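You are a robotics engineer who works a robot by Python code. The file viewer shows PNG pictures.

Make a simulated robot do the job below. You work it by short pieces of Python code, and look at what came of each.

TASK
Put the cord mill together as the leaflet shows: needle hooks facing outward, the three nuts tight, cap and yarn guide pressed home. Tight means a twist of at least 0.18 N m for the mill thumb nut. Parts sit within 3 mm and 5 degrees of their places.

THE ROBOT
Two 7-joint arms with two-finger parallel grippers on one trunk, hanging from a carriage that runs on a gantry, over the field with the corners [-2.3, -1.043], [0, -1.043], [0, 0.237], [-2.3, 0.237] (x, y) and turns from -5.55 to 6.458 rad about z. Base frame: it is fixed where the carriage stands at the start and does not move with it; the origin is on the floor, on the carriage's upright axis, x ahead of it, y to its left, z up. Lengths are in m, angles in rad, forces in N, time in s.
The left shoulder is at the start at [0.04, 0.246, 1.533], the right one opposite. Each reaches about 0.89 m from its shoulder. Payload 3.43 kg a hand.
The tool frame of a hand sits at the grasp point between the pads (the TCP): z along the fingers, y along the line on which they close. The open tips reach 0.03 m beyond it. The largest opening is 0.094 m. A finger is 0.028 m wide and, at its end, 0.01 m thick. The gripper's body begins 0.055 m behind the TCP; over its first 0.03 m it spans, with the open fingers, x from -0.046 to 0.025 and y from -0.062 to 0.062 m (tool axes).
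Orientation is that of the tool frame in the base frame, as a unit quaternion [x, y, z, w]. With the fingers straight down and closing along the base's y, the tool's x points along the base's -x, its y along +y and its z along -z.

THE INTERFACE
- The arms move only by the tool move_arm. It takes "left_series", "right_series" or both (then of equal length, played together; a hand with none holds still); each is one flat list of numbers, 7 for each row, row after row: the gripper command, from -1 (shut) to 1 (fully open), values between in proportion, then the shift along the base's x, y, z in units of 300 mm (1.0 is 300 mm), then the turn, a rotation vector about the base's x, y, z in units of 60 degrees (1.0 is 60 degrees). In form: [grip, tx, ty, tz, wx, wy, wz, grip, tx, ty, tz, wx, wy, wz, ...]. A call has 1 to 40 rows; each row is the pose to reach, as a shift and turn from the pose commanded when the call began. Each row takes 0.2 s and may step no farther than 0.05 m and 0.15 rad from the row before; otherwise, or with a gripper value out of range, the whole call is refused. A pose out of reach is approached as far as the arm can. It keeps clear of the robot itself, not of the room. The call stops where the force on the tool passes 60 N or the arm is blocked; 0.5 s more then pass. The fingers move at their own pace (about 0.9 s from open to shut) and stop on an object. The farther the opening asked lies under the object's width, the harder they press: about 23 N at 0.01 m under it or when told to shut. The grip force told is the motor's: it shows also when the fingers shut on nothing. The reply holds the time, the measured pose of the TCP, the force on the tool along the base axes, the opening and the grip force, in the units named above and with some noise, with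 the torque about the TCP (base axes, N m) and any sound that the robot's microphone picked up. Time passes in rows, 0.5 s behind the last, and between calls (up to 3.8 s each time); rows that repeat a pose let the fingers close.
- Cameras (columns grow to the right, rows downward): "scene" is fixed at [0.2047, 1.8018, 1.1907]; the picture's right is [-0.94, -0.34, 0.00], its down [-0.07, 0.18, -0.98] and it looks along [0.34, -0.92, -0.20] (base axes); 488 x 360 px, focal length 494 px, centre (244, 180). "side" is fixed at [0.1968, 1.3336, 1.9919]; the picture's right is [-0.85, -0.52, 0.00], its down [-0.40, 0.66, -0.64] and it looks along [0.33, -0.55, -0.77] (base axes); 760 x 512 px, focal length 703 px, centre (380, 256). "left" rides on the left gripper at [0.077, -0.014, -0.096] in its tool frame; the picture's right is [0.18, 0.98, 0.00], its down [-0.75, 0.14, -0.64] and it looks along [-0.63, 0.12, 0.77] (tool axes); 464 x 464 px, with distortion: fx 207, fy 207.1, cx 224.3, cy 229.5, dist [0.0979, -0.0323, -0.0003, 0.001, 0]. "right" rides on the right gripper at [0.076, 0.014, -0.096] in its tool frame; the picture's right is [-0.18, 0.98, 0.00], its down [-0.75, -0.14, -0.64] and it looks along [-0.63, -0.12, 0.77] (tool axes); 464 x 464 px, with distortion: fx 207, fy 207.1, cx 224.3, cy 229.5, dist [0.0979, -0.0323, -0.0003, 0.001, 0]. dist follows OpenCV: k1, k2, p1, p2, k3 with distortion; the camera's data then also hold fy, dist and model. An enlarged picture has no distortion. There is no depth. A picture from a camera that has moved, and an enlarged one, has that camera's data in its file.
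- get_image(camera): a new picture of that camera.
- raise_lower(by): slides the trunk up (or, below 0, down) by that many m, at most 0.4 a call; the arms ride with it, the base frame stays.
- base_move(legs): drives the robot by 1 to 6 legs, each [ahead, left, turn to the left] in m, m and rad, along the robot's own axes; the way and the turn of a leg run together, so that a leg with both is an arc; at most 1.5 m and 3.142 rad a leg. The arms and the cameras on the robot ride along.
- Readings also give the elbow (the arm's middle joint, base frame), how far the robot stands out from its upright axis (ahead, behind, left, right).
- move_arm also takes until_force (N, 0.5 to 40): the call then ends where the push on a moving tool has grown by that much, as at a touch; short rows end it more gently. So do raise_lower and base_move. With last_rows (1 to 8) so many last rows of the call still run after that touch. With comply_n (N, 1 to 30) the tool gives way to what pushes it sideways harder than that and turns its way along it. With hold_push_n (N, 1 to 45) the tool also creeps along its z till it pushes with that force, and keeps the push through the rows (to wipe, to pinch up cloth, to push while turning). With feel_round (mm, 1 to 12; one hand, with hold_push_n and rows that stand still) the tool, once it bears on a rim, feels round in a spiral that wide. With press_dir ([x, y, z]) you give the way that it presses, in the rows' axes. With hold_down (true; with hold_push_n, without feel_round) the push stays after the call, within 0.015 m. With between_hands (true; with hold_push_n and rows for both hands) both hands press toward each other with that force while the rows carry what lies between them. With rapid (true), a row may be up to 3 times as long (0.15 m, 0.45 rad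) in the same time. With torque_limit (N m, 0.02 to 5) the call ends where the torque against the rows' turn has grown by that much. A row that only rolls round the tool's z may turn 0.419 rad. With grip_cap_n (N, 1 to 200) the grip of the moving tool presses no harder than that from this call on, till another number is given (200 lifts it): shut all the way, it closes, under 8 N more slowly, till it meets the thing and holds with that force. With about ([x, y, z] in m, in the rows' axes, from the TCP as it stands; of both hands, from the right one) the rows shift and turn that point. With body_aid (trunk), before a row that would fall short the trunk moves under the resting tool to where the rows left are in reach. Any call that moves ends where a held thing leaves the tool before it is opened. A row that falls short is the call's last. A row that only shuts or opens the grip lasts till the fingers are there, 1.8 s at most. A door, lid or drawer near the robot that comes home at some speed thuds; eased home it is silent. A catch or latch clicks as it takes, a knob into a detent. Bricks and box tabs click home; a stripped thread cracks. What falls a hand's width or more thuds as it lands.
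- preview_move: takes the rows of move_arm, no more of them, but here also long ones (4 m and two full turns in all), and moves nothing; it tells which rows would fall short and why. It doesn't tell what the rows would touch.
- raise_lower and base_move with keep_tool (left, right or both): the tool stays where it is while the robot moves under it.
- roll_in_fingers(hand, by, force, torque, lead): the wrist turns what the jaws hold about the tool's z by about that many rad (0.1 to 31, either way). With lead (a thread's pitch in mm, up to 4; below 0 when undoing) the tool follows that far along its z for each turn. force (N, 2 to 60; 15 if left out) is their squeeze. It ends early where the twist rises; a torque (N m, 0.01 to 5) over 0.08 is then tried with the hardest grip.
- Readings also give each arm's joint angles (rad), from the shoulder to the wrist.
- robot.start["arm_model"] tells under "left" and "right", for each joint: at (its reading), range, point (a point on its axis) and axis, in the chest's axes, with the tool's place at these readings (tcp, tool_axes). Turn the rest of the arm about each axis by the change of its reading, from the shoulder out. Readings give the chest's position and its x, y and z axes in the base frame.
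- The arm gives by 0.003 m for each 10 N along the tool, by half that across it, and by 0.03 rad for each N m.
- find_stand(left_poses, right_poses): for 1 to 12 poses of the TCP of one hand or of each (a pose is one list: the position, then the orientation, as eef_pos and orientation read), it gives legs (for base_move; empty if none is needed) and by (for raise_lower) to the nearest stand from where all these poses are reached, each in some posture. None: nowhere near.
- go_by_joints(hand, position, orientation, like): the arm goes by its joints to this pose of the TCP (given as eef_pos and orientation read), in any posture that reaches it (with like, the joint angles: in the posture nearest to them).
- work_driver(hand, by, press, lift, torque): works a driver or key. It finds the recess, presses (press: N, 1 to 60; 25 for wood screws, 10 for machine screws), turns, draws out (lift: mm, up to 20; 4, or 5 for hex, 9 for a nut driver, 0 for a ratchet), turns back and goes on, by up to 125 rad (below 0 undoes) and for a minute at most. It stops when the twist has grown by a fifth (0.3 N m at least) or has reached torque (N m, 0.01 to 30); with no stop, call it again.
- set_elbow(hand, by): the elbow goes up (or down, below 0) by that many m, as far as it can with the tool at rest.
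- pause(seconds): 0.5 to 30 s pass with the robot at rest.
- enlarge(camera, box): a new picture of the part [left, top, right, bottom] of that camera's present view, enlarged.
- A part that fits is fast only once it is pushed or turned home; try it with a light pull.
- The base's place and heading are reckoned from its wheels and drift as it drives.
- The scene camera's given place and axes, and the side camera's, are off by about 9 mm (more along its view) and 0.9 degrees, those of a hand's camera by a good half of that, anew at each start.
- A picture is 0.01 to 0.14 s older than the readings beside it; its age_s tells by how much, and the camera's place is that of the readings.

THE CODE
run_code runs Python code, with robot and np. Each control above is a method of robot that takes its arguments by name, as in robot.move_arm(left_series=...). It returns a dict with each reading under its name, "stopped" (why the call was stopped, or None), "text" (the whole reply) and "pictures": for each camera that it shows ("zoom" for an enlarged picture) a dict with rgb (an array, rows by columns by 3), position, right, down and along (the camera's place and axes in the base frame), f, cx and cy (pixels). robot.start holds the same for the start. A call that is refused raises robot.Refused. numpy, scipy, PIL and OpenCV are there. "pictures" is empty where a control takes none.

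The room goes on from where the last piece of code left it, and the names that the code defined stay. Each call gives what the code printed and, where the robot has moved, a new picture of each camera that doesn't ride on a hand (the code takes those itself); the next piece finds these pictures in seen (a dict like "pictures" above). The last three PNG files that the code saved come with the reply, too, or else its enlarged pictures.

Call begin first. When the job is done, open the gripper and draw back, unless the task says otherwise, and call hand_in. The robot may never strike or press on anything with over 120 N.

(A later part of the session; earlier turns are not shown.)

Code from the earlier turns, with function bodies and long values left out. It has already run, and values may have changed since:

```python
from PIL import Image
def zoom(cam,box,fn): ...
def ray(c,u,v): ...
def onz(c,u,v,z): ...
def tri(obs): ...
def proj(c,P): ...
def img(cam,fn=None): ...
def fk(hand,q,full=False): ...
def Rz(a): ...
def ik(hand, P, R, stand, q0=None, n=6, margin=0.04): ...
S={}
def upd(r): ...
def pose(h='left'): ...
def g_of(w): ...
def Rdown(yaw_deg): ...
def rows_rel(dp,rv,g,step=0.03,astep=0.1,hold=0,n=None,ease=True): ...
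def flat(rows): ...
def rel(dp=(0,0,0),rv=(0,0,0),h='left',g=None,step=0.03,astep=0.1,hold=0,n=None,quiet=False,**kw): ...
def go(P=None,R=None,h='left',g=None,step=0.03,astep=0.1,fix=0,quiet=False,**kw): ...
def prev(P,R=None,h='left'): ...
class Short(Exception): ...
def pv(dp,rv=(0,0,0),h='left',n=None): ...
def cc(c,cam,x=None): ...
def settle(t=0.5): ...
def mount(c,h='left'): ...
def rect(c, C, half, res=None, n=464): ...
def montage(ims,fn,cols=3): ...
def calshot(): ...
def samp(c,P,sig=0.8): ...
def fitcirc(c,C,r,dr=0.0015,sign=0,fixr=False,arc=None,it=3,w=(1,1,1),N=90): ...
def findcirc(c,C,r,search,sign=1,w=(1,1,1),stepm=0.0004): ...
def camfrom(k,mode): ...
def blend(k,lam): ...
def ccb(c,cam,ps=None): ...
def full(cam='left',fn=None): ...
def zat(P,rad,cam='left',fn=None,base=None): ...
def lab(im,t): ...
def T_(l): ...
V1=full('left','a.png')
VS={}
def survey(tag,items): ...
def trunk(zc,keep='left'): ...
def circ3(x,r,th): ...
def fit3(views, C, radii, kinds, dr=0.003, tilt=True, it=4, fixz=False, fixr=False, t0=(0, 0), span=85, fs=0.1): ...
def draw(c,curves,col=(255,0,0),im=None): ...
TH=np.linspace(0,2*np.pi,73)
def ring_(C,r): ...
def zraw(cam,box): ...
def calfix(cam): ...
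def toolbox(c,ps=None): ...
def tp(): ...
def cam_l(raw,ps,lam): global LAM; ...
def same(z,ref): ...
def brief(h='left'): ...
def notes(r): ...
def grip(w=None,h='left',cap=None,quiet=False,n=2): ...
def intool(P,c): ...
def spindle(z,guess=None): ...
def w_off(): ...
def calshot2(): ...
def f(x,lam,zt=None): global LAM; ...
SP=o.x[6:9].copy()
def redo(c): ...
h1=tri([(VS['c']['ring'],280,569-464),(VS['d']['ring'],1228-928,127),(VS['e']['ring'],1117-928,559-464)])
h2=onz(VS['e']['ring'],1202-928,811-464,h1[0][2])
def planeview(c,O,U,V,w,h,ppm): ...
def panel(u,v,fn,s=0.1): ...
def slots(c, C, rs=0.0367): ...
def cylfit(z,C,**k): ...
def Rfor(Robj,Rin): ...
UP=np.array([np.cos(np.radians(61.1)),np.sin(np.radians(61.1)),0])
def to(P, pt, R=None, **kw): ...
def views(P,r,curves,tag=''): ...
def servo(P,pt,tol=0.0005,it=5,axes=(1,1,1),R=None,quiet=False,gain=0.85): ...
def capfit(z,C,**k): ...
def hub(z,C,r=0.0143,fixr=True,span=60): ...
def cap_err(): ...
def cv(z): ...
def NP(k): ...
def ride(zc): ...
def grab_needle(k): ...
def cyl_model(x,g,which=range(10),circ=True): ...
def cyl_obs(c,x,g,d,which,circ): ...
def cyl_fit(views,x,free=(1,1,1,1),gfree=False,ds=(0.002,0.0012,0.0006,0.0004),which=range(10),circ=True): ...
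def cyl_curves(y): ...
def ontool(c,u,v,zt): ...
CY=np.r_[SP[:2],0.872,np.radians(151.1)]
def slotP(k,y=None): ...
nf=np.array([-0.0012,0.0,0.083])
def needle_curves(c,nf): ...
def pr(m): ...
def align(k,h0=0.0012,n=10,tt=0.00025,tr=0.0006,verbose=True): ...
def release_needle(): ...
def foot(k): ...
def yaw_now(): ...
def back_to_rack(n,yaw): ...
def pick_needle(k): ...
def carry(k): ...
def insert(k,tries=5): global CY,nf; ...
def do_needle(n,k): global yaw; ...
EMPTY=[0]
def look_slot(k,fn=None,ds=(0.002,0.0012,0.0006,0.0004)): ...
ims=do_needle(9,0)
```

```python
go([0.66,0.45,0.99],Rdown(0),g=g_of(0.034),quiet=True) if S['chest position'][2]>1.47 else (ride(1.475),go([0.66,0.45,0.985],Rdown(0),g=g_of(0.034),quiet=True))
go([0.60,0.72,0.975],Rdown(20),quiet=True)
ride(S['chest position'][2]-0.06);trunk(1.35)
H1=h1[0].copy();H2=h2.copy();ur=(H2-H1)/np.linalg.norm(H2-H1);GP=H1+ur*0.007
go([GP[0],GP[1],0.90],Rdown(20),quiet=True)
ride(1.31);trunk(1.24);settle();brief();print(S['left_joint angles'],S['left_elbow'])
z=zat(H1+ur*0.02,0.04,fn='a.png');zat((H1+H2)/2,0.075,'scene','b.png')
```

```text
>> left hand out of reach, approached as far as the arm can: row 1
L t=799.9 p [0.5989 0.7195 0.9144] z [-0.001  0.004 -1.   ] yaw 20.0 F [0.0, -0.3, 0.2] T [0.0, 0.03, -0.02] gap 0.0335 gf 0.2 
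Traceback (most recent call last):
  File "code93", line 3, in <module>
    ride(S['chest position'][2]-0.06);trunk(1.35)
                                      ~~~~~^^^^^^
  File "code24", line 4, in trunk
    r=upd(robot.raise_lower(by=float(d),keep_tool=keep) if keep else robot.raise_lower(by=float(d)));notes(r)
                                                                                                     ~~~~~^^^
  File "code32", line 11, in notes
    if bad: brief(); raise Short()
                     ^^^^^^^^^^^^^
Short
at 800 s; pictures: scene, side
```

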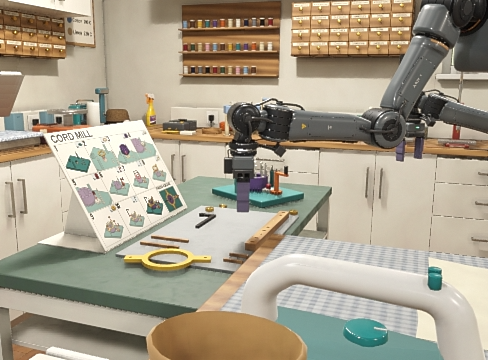

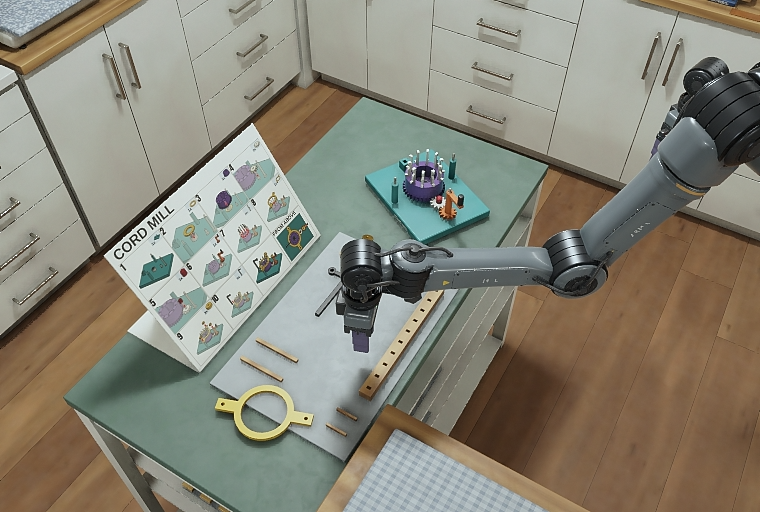

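```python
print(S['chest position'])
H1=h1[0].copy();H2=h2.copy();ur=(H2-H1)/np.linalg.norm(H2-H1);GP=H1+ur*0.007
go([0.60,0.84,0.915],Rdown(20),quiet=True);trunk(1.34)
go([GP[0],GP[1],0.915],Rdown(20),quiet=True);trunk(1.29)
ride(1.25);settle();brief();print(S['left_joint angles'],S['left_elbow'])
z=zat(H1+ur*0.02,0.04,fn='a.png');zat((H1+H2)/2,0.075,'scene','b.png')
```

```text
[0.0006, 0.2339, 1.373]
L t=806.7 p [0.631  0.8869 0.8738] z [ 0.  0. -1.] yaw 20.1 F [0.07, 0.01, 0.23] T [0.02, -0.04, 0.01] gap 0.0335 gf 0.0 
[0.248, 0.953, 1.271, 0.623, -0.068, -1.599, -0.384] [0.3773, 0.6311, 1.0829]
at 807 s; pictures: scene, side, a.png, b.png
```

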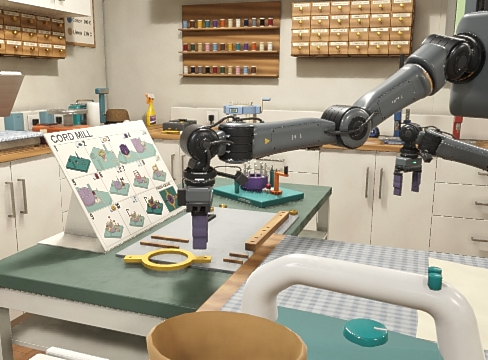

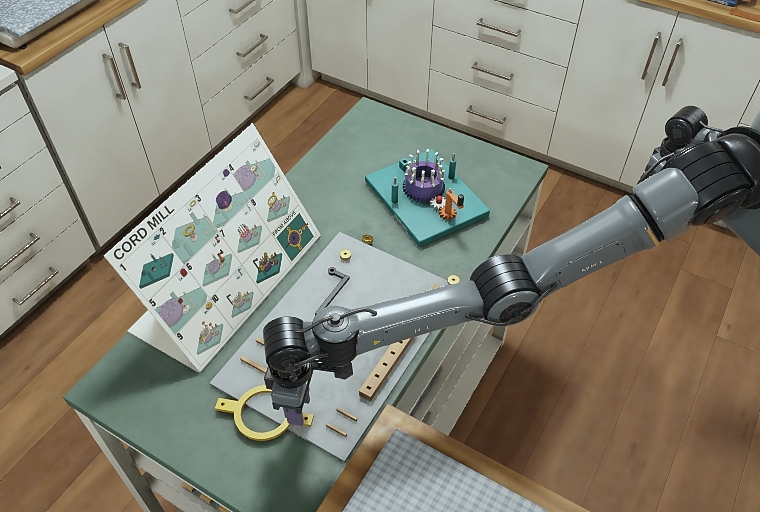

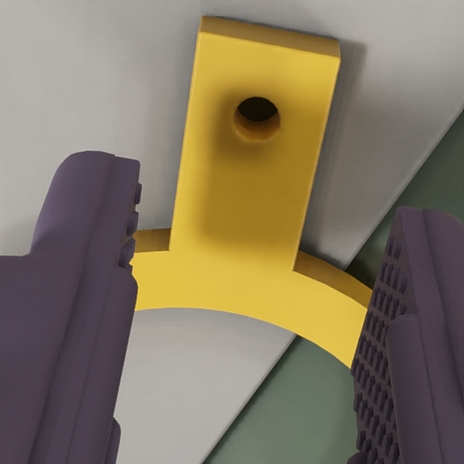

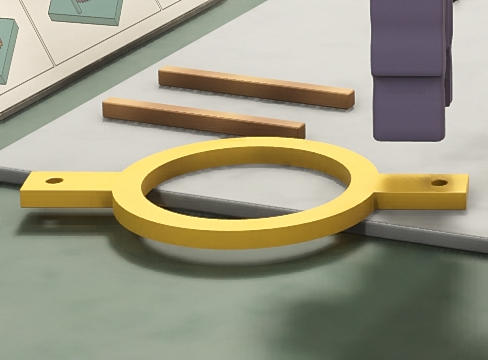

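```python
zt=0.815
x=fit3([z],onz(z,257,118,zt),[0.0034],'i',dr=0.001,tilt=False,fixz=True,span=100);print(x);H1=x[0][:3].copy()
a=[onz(z,*t,zt) for t in [(199,33),(169,251),(339,56),(293,270)]]
d=(a[1]-a[0])+(a[3]-a[2]);ang=np.degrees(np.arctan2(d[1],d[0]));print(ang,np.linalg.norm(a[0]-a[2]),np.linalg.norm(a[1]-a[3]),(a[0]+a[2])/2-H1,(a[1]+a[3])/2-H1, 'thick',onz(z,202,15,0.808)-a[0])
ur=np.array([np.cos(np.radians(20.2)),np.sin(np.radians(20.2)),0]);GP=H1+ur*0.0065
Rr_=Rdown(20.2)
servo(np.r_[GP[:2],0.852],np.zeros(3),R=Rr_,it=3,gain=0.45)
z=zat(H1+ur*0.01,0.035);x=fit3([z],H1,[0.0034],'i',dr=0.0015,tilt=False,fixz=True,span=100);d=intool(x[0][:3]+ur*0.0065,z);print(x,d)
r=rel(np.r_[(z['tool'][1]@[d[0],d[1],0])[:2]*0.7,-0.016],step=0.002,until_force=3)
zat(H1+ur*0.01,0.035,fn='a.png');zat(H1,0.04,'scene','b.png')
```

```text
(array([0.6231, 0.8816, 0.815 , 0.    , 0.    , 0.0036]), 0.022, 1.0)
20.39127113989086 0.02128335224885227 0.021704436907152153 [-0.0111 -0.0043  0.    ] [0.0245 0.009  0.    ] thick [-0.0003 -0.0002 -0.007 ]
servo 3 [-0.  -0.6  0.5] [-0.6 -0.1  1.7]
(array([0.6235, 0.8811, 0.815 , 0.    , 0.    , 0.0037]), 0.05, 1.0) [ 0.0001 -0.0011  0.0365]
   >> stopped in row 9 (left hand): the force on the tool changed by as much as was asked
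L t=811.8 p [0.6288 0.8828 0.8379] z [ 0.002 -0.002 -1.   ] yaw 20.1 F [-0.1, 0.4, 0.9] T [-0.05, 0.0, 0.03] gap 0.0335 gf 0.1 STOP
at 812 s; pictures: scene, side, a.png, b.png
```

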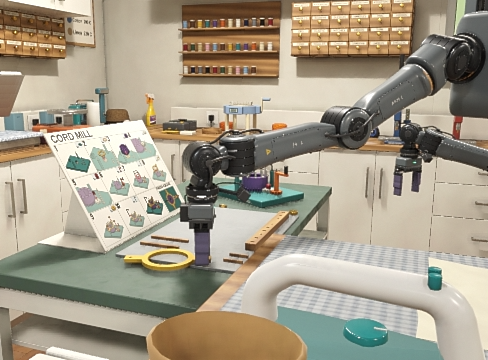

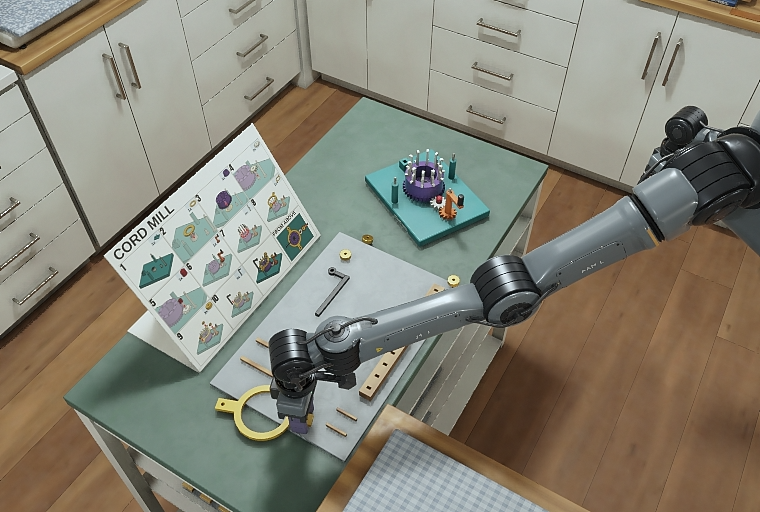

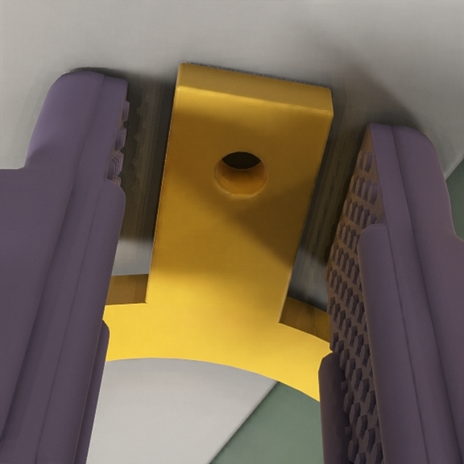

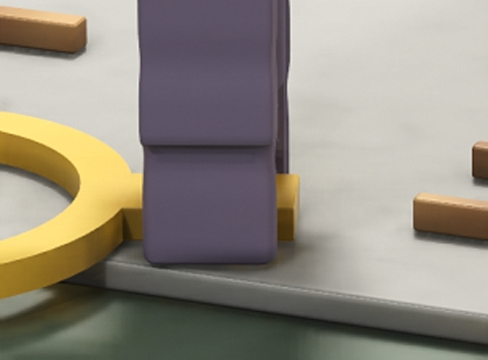

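```python
rel([0,0,0.0005],quiet=True)
grip(0.026,quiet=True);grip(0.008,cap=200);zg=full()['tool']
rel([0,0,0.015],step=0.003,hold=3)
p,R=full()['tool'];z=zat(p+R@[0,0,0.023],0.03)
x=fit3([z],p+R@[0.0065,0,zg[0][2]-0.815],[0.0037],'i',dr=0.0015,tilt=False,fixz=True,span=100);rh1=intool(x[0][:3],z);print(x,rh1)
Rin=zg[1].T@Rz(np.radians(20.3));print(Rin)
def ring_curves(ps,rh1,Rin):
    p,R=ps;Ro=R@Rin;h=p+R@rh1;c=h+Ro[:,0]*0.08
    circ=lambda C,r:C+np.outer(r*np.cos(TH),Ro[:,0])+np.outer(r*np.sin(TH),Ro[:,1])
    return [circ(h,0.0037),circ(h+Ro[:,0]*0.16,0.0037),circ(c,0.043),circ(c,0.055)]
cvs=ring_curves(z['tool'],rh1,Rin)
Image.fromarray(draw(z,cvs)).save('a.png');c=p+R@(rh1+Rin[:,0]*0.08)
Image.fromarray(draw(zat(c,0.075,'scene'),cvs)).save('b.png');Image.fromarray(draw(zat(c,0.075,'side'),cvs)).save('c.png')
```

```text
L t=814.2 p [0.6286 0.8835 0.839 ] z [ 0.  0. -1.] yaw 20.1 F [-0.42, 0.14, 0.21] T [-0.02, 0.0, -0.03] gap 0.0211 gf 22.7 
L t=815.9 p [0.6292 0.8829 0.8533] z [ 0.  0. -1.] yaw 20.1 F [-0.21, 0.09, -0.24] T [0.0, 0.05, -0.03] gap 0.0211 gf 23.0 
(array([0.6231, 0.8809, 0.829 , 0.    , 0.    , 0.0036]), 0.024, 1.0) [ 0.0058 -0.0001  0.0238]
[[-1.      0.0029  0.0005]
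 [ 0.0029  1.      0.0003]
 [-0.0005  0.0003 -1.    ]]
at 816 s; pictures: scene, side, a.png, b.png, c.png
```

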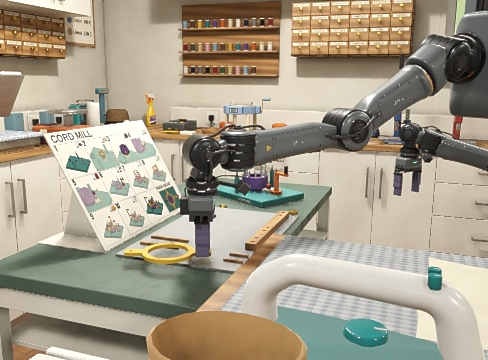

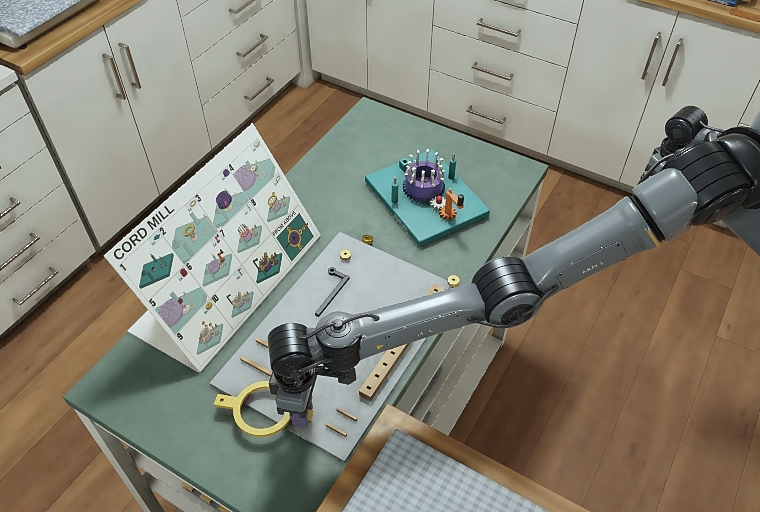

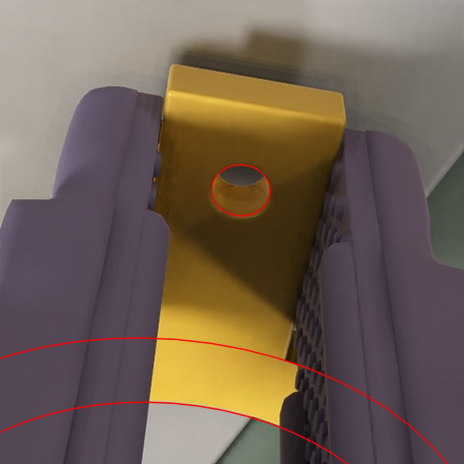

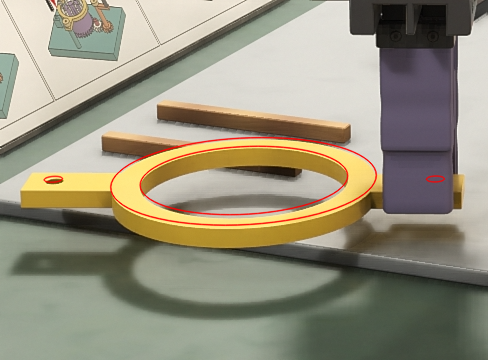

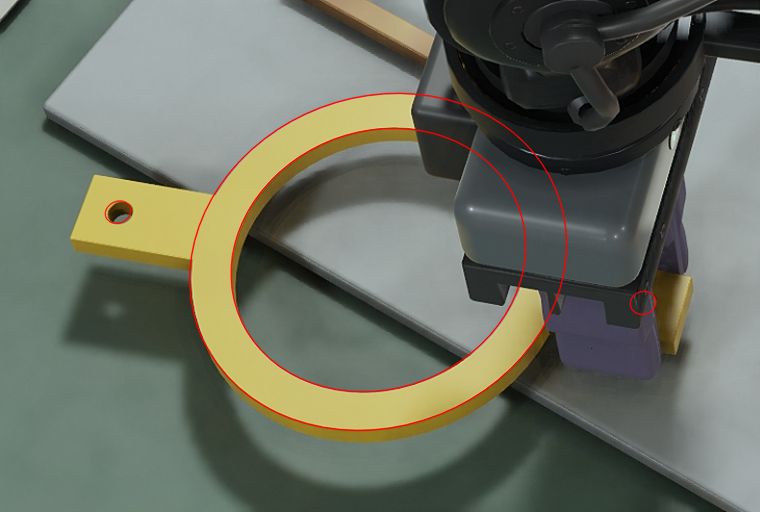

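```python
PA=np.r_[(SP-0.08*UP)[:2],0.899];PB=np.r_[(SP+0.08*UP)[:2],0.899]
ride(1.375)
go([0.61,0.80,0.978],None,step=0.02,quiet=True);trunk(1.475)
Rp=Rfor(Rz(np.radians(61.1)),Rin)
go([0.64,0.45,0.978],Rdown(45),step=0.02,quiet=True)
go(np.r_[PA[:2],0.978]-Rp@rh1*[1,1,0],Rp,step=0.02,hold=2)
rb=rh1+[0,0,0.007]
trunk(1.44)
servo(np.r_[PA[:2],0.929],rb,R=Rp,it=3,gain=0.45)
def ringviews(P=None):
    z=zat(PA if P is None else P,0.03);cvs=ring_curves(z['tool'],rh1,Rin)
    Image.fromarray(draw(z,cvs+[ring_(PA,0.002)])).save('a.png');c=np.r_[SP[:2],0.905]
    Image.fromarray(draw(zat(c,0.06,'scene'),cvs+[ring_(PB,0.002)])).save('b.png');Image.fromarray(draw(zat(c,0.075,'side'),cvs+[ring_(PB,0.002)])).save('c.png');return z
z=ringviews();print(S['left_joint angles'])
```

```text
L t=829.2 p [0.6849 0.183  0.9751] z [-0.002 -0.001 -1.   ] yaw 61.1 F [0.15, -0.62, -0.22] T [-0.03, 0.05, 0.03] gap 0.0211 gf 23.1 
servo 3 [ 0.3  1.  -0.1] [ 2.3 -1.5 -1.8]
[0.67, 0.017, 0.096, 0.867, 0.901, -1.517, 0.674]
at 833 s; pictures: scene, side, a.png, b.png, c.png
```

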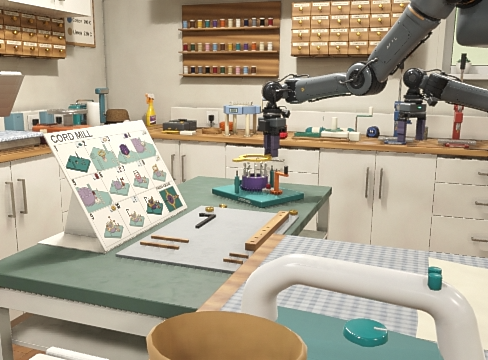

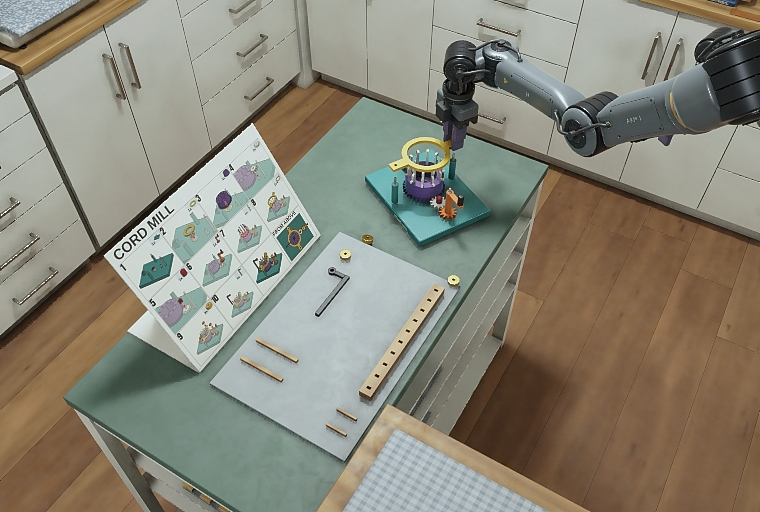

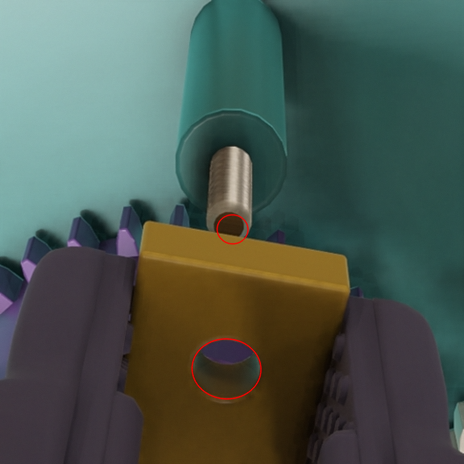

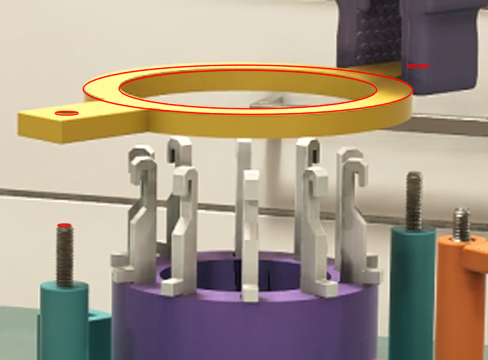

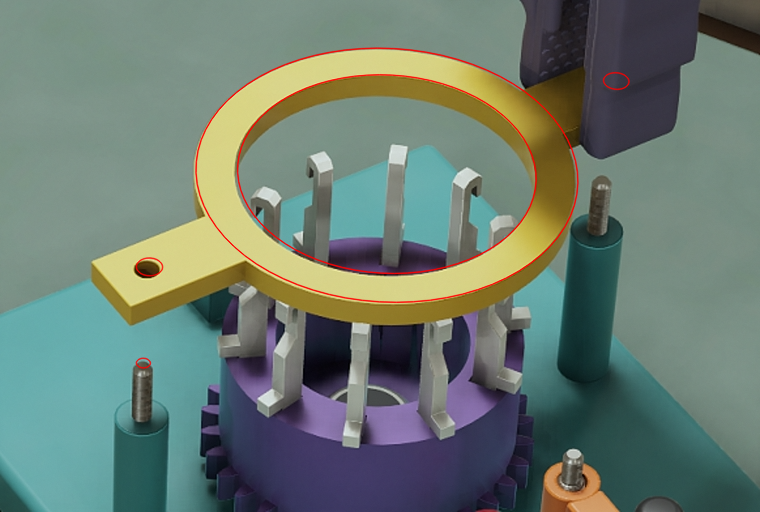

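```python
servo(np.r_[PA[:2],0.917],rb,R=Rp,it=3,gain=0.4)
r=rel([0,0,0.9015-(full()['tool'][0]+full()['tool'][1]@rb)[2]],step=0.0015,until_force=3,hold=1)
def ring_check():
    z=zat(PA,0.025);cvs=ring_curves(z['tool'],rh1,Rin);p,R=z['tool']
    sh=fit3([z],np.r_[PA[:2],0.878],[0.008],'i',dr=0.0015,tilt=False,fixz=True,span=70,fixr=True)
    e=sh[0][:3]-(p+R@rb);print('near: post-hole',(e[:2]*1e3).round(2),'bottom z %.4f'%(p+R@rb)[2],sh[1:],'far by model',((PB-(p+R@(rb+Rin[:,0]*0.16)))*1e3).round(1))
    Image.fromarray(draw(z,cvs+[ring_(sh[0],0.008)])).save('a.png')
    Image.fromarray(zat(PB,0.02,'scene')['rgb']).save('b.png');zs=zat(PB,0.02,'side');Image.fromarray(draw(zs,[np.array([np.r_[PB[:2],0.87],np.r_[PB[:2],0.92]])])).save('c.png')
    return e,zs
e,zs=ring_check()
```

```text
servo 3 [-1.3 -1.4 -0.5] [ 2.6 -2.2 -1.7]
L t=837.5 p [0.6883 0.1835 0.9313] z [-0.002 -0.004 -1.   ] yaw 61.1 F [0.0, -0.8, -0.6] T [0.0, 0.04, -0.03] gap 0.0211 gf 23.3 
near: post-hole [ 0.49 -1.15] bottom z 0.9005 (0.024, 1.0) far by model [-0.5 -1.7 -1. ]
at 838 s; pictures: scene, side, a.png, b.png, c.png
```

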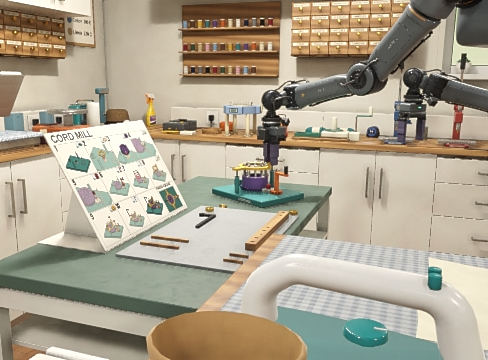

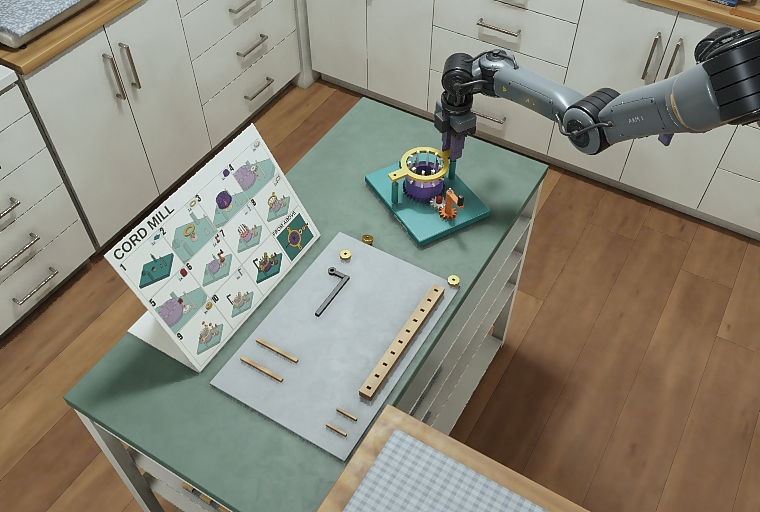

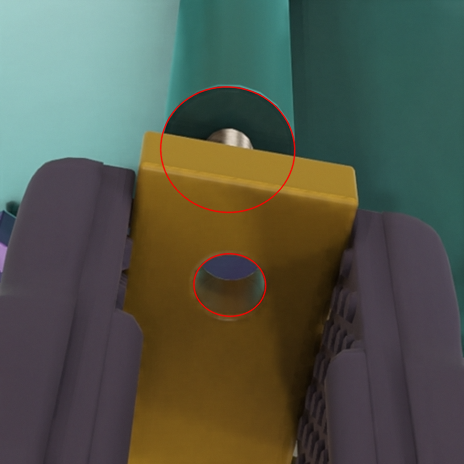

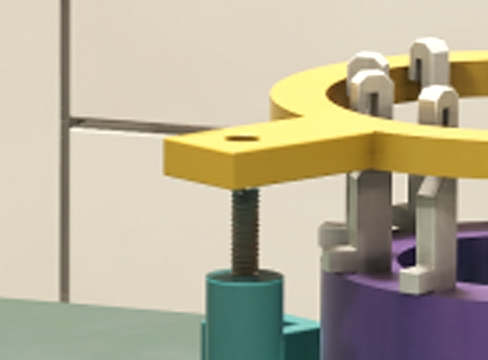

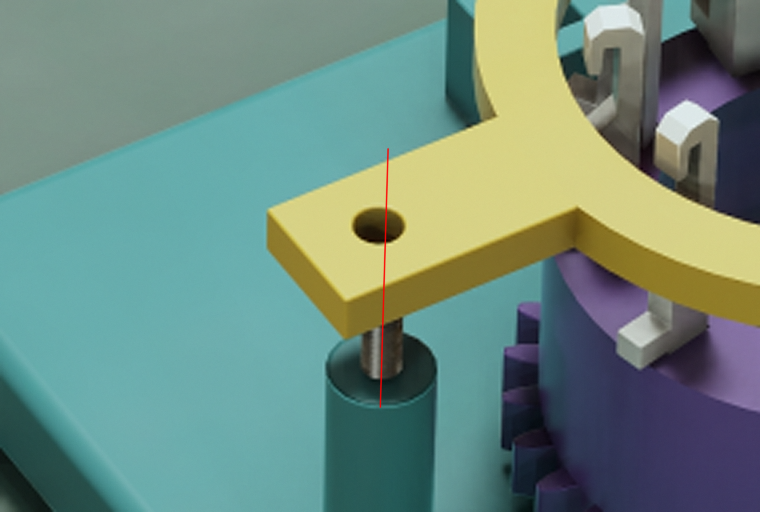

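```python
rel([0.0000,-0.0009,0.0003],[0,0,0.002],hold=2,quiet=True)
e,zs=ring_check()
```

```text
near: post-hole [ 0.51 -0.89] bottom z 0.9007 (0.025, 1.0) far by model [-0.5 -1.6 -1.1]
at 838 s; pictures: scene, side, a.png, b.png, c.png
```

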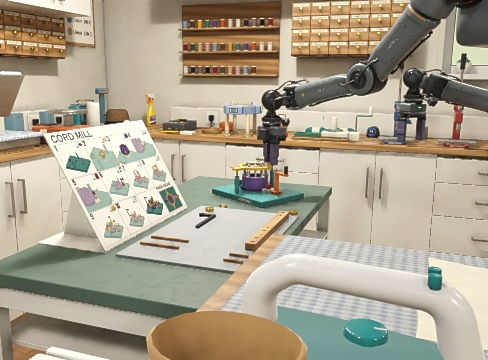

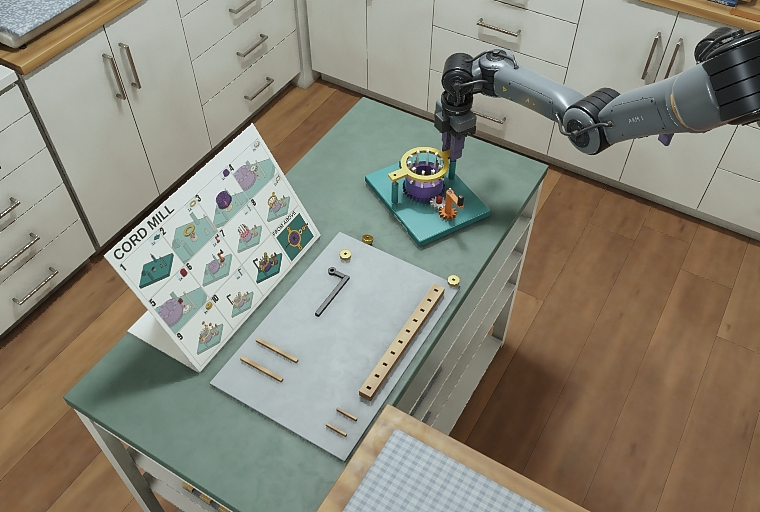

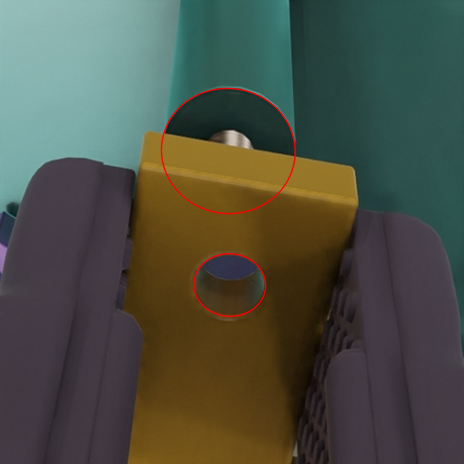

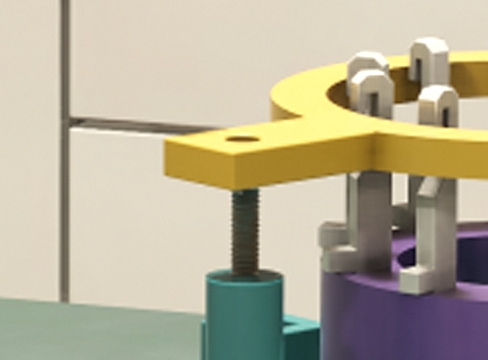

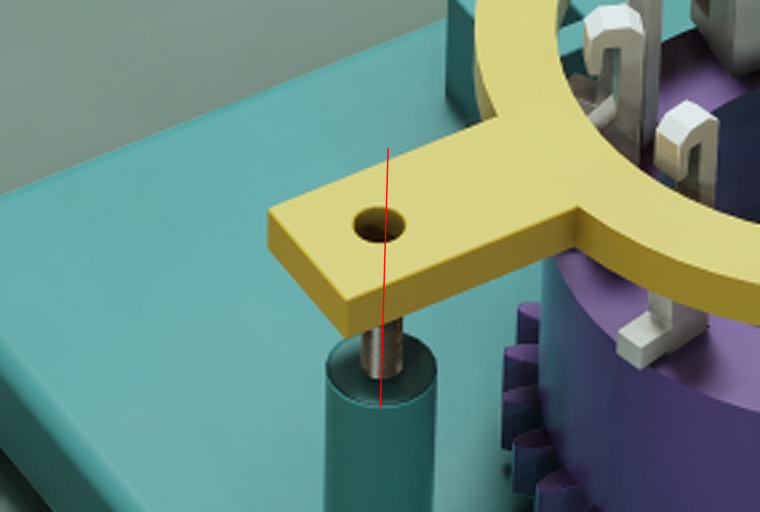

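```python
rel([0.0000,-0.0005,-0.0008],[0,0,0.001],hold=2,quiet=True)
e,zs=ring_check()
r=rel([0,0,-0.006],step=0.001,until_force=2.5)
e,zs=ring_check()
```

```text
near: post-hole [0.17 0.13] bottom z 0.9006 (0.024, 1.0) far by model [ 0.4 -0.6 -1.1]
L t=840.4 p [0.6881 0.1828 0.9244] z [-0.002 -0.001 -1.   ] yaw 61.0 F [0.1, 0.9, -1.2] T [-0.01, 0.02, 0.06] gap 0.0211 gf 23.3 
near: post-hole [-0.51  0.47] bottom z 0.8934 (0.035, 0.92) far by model [-0.   0.   5.9]
at 840 s; pictures: scene, side, a.png, b.png, c.png
```

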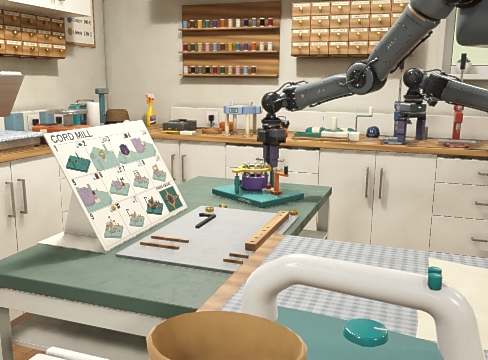

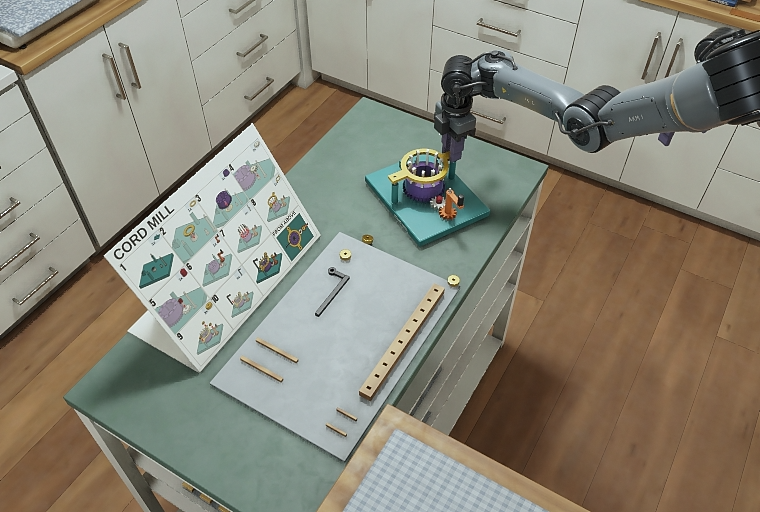

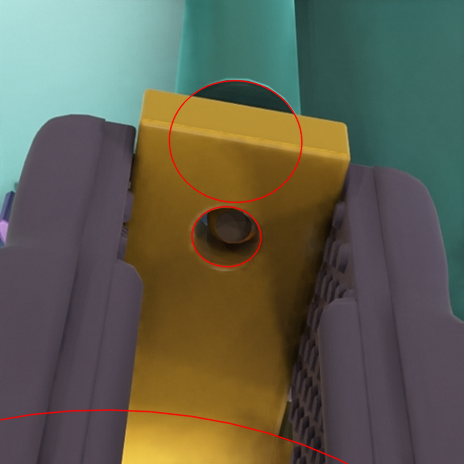

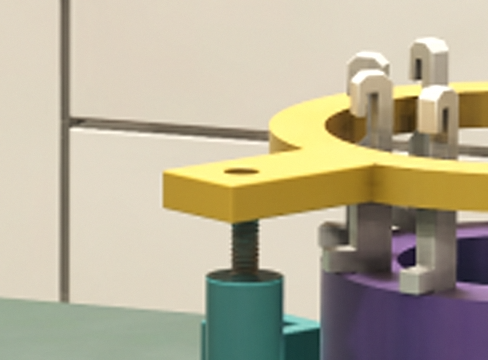

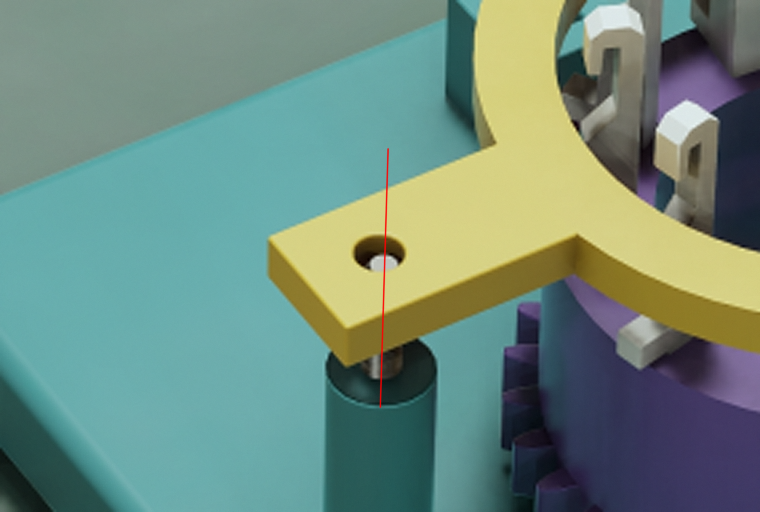

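```python
r=rel([-0.0003,0.0002,-0.019],step=0.0015,until_force=4)
p,R=full()['tool'];print((p+R@rb))
if (p+R@rb)[2]<0.880:
    grip(0.03);rel([0,0,0.05],step=0.01,until_force=4)
    go([SP[0],SP[1],0.985],Rdown(20),quiet=True,hold=2)
zat(SP+[0,0,0.04],0.10,fn='a.png');c=np.r_[SP[:2],0.885];zat(c,0.05,'scene','b.png');zat(c,0.075,'side','c.png')
```

```text
>> stopped in row 13 (left hand): the force on the tool changed by as much as was asked
L t=843.5 p [0.688  0.1814 0.91  ] z [-0.001  0.002 -1.   ] yaw 61.1 F [-0.3, 0.6, -0.3] T [0.09, -0.03, 0.0] gap 0.0211 gf 23.2 STOP
[0.6848 0.1765 0.8791]
L t=844.4 p [0.6868 0.1828 0.9109] z [-0.001  0.002 -1.   ] yaw 61.1 F [-0.04, 0.07, -0.19] T [0.02, 0.01, 0.0] gap 0.0302 gf 0.0 
L t=846.9 p [0.687  0.1809 0.9572] z [-0.003  0.001 -1.   ] yaw 61.1 F [-0.2, -0.2, 0.7] T [0.0, 0.01, 0.0] gap 0.0302 gf 0.1
at 849 s; pictures: scene, side, a.png, b.png, c.png
```

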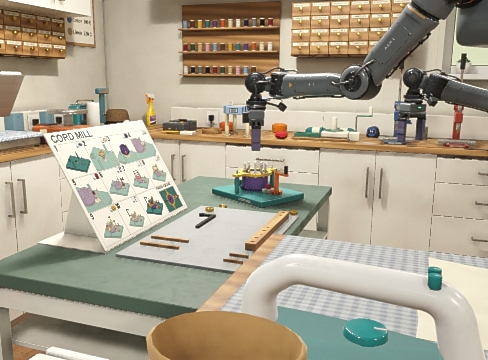

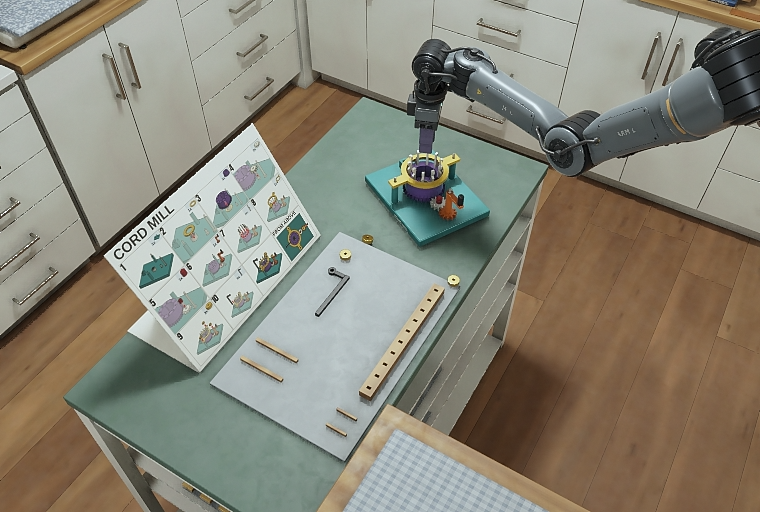

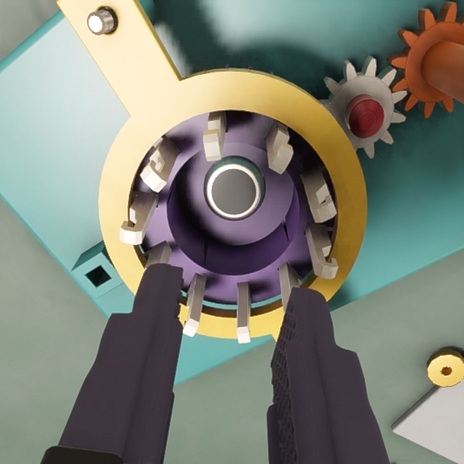

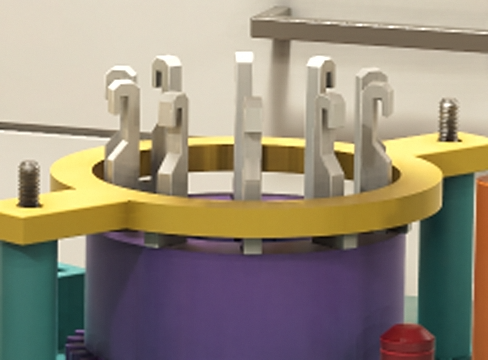

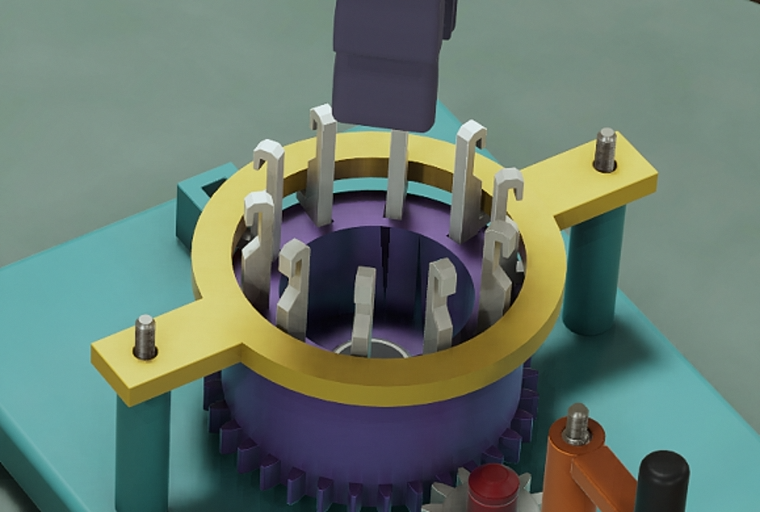

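```python
go([0.72,0.40,0.975],Rdown(0),g=g_of(0.04),quiet=True)
go([0.745,0.48,0.94],Rdown(0),quiet=True);ride(1.39);settle();brief()
NB=onz(V1,216,225,0.818);NC=onz(V1,168,206,0.815);print(NB,NC)
v=survey('j',dict(nutB=(NB,0.025),nutC=(NC,0.025),guide=([0.75,0.59,0.815],0.07)))
montage([v[k]['rgb'] for k in('full','nutB','nutC','guide')]+[VS['a'][k]['rgb'] for k in('nutB','nutC','guide')],'a.png',4)
zat(NC,0.03,'scene','b.png');zat([0.54,0.45,0.815],0.03,'side','c.png')
```

```text
L t=853.4 p [0.743  0.4813 0.8897] z [-0.002  0.002 -1.   ] yaw -0.0 F [-0.3, -0.5, 0.24] T [0.0, -0.01, 0.0] gap 0.0399 gf 0.1 
[0.7727 0.5103 0.818 ] [0.7546 0.4399 0.815 ]
at 854 s; pictures: scene, side, a.png, b.png, c.png
```

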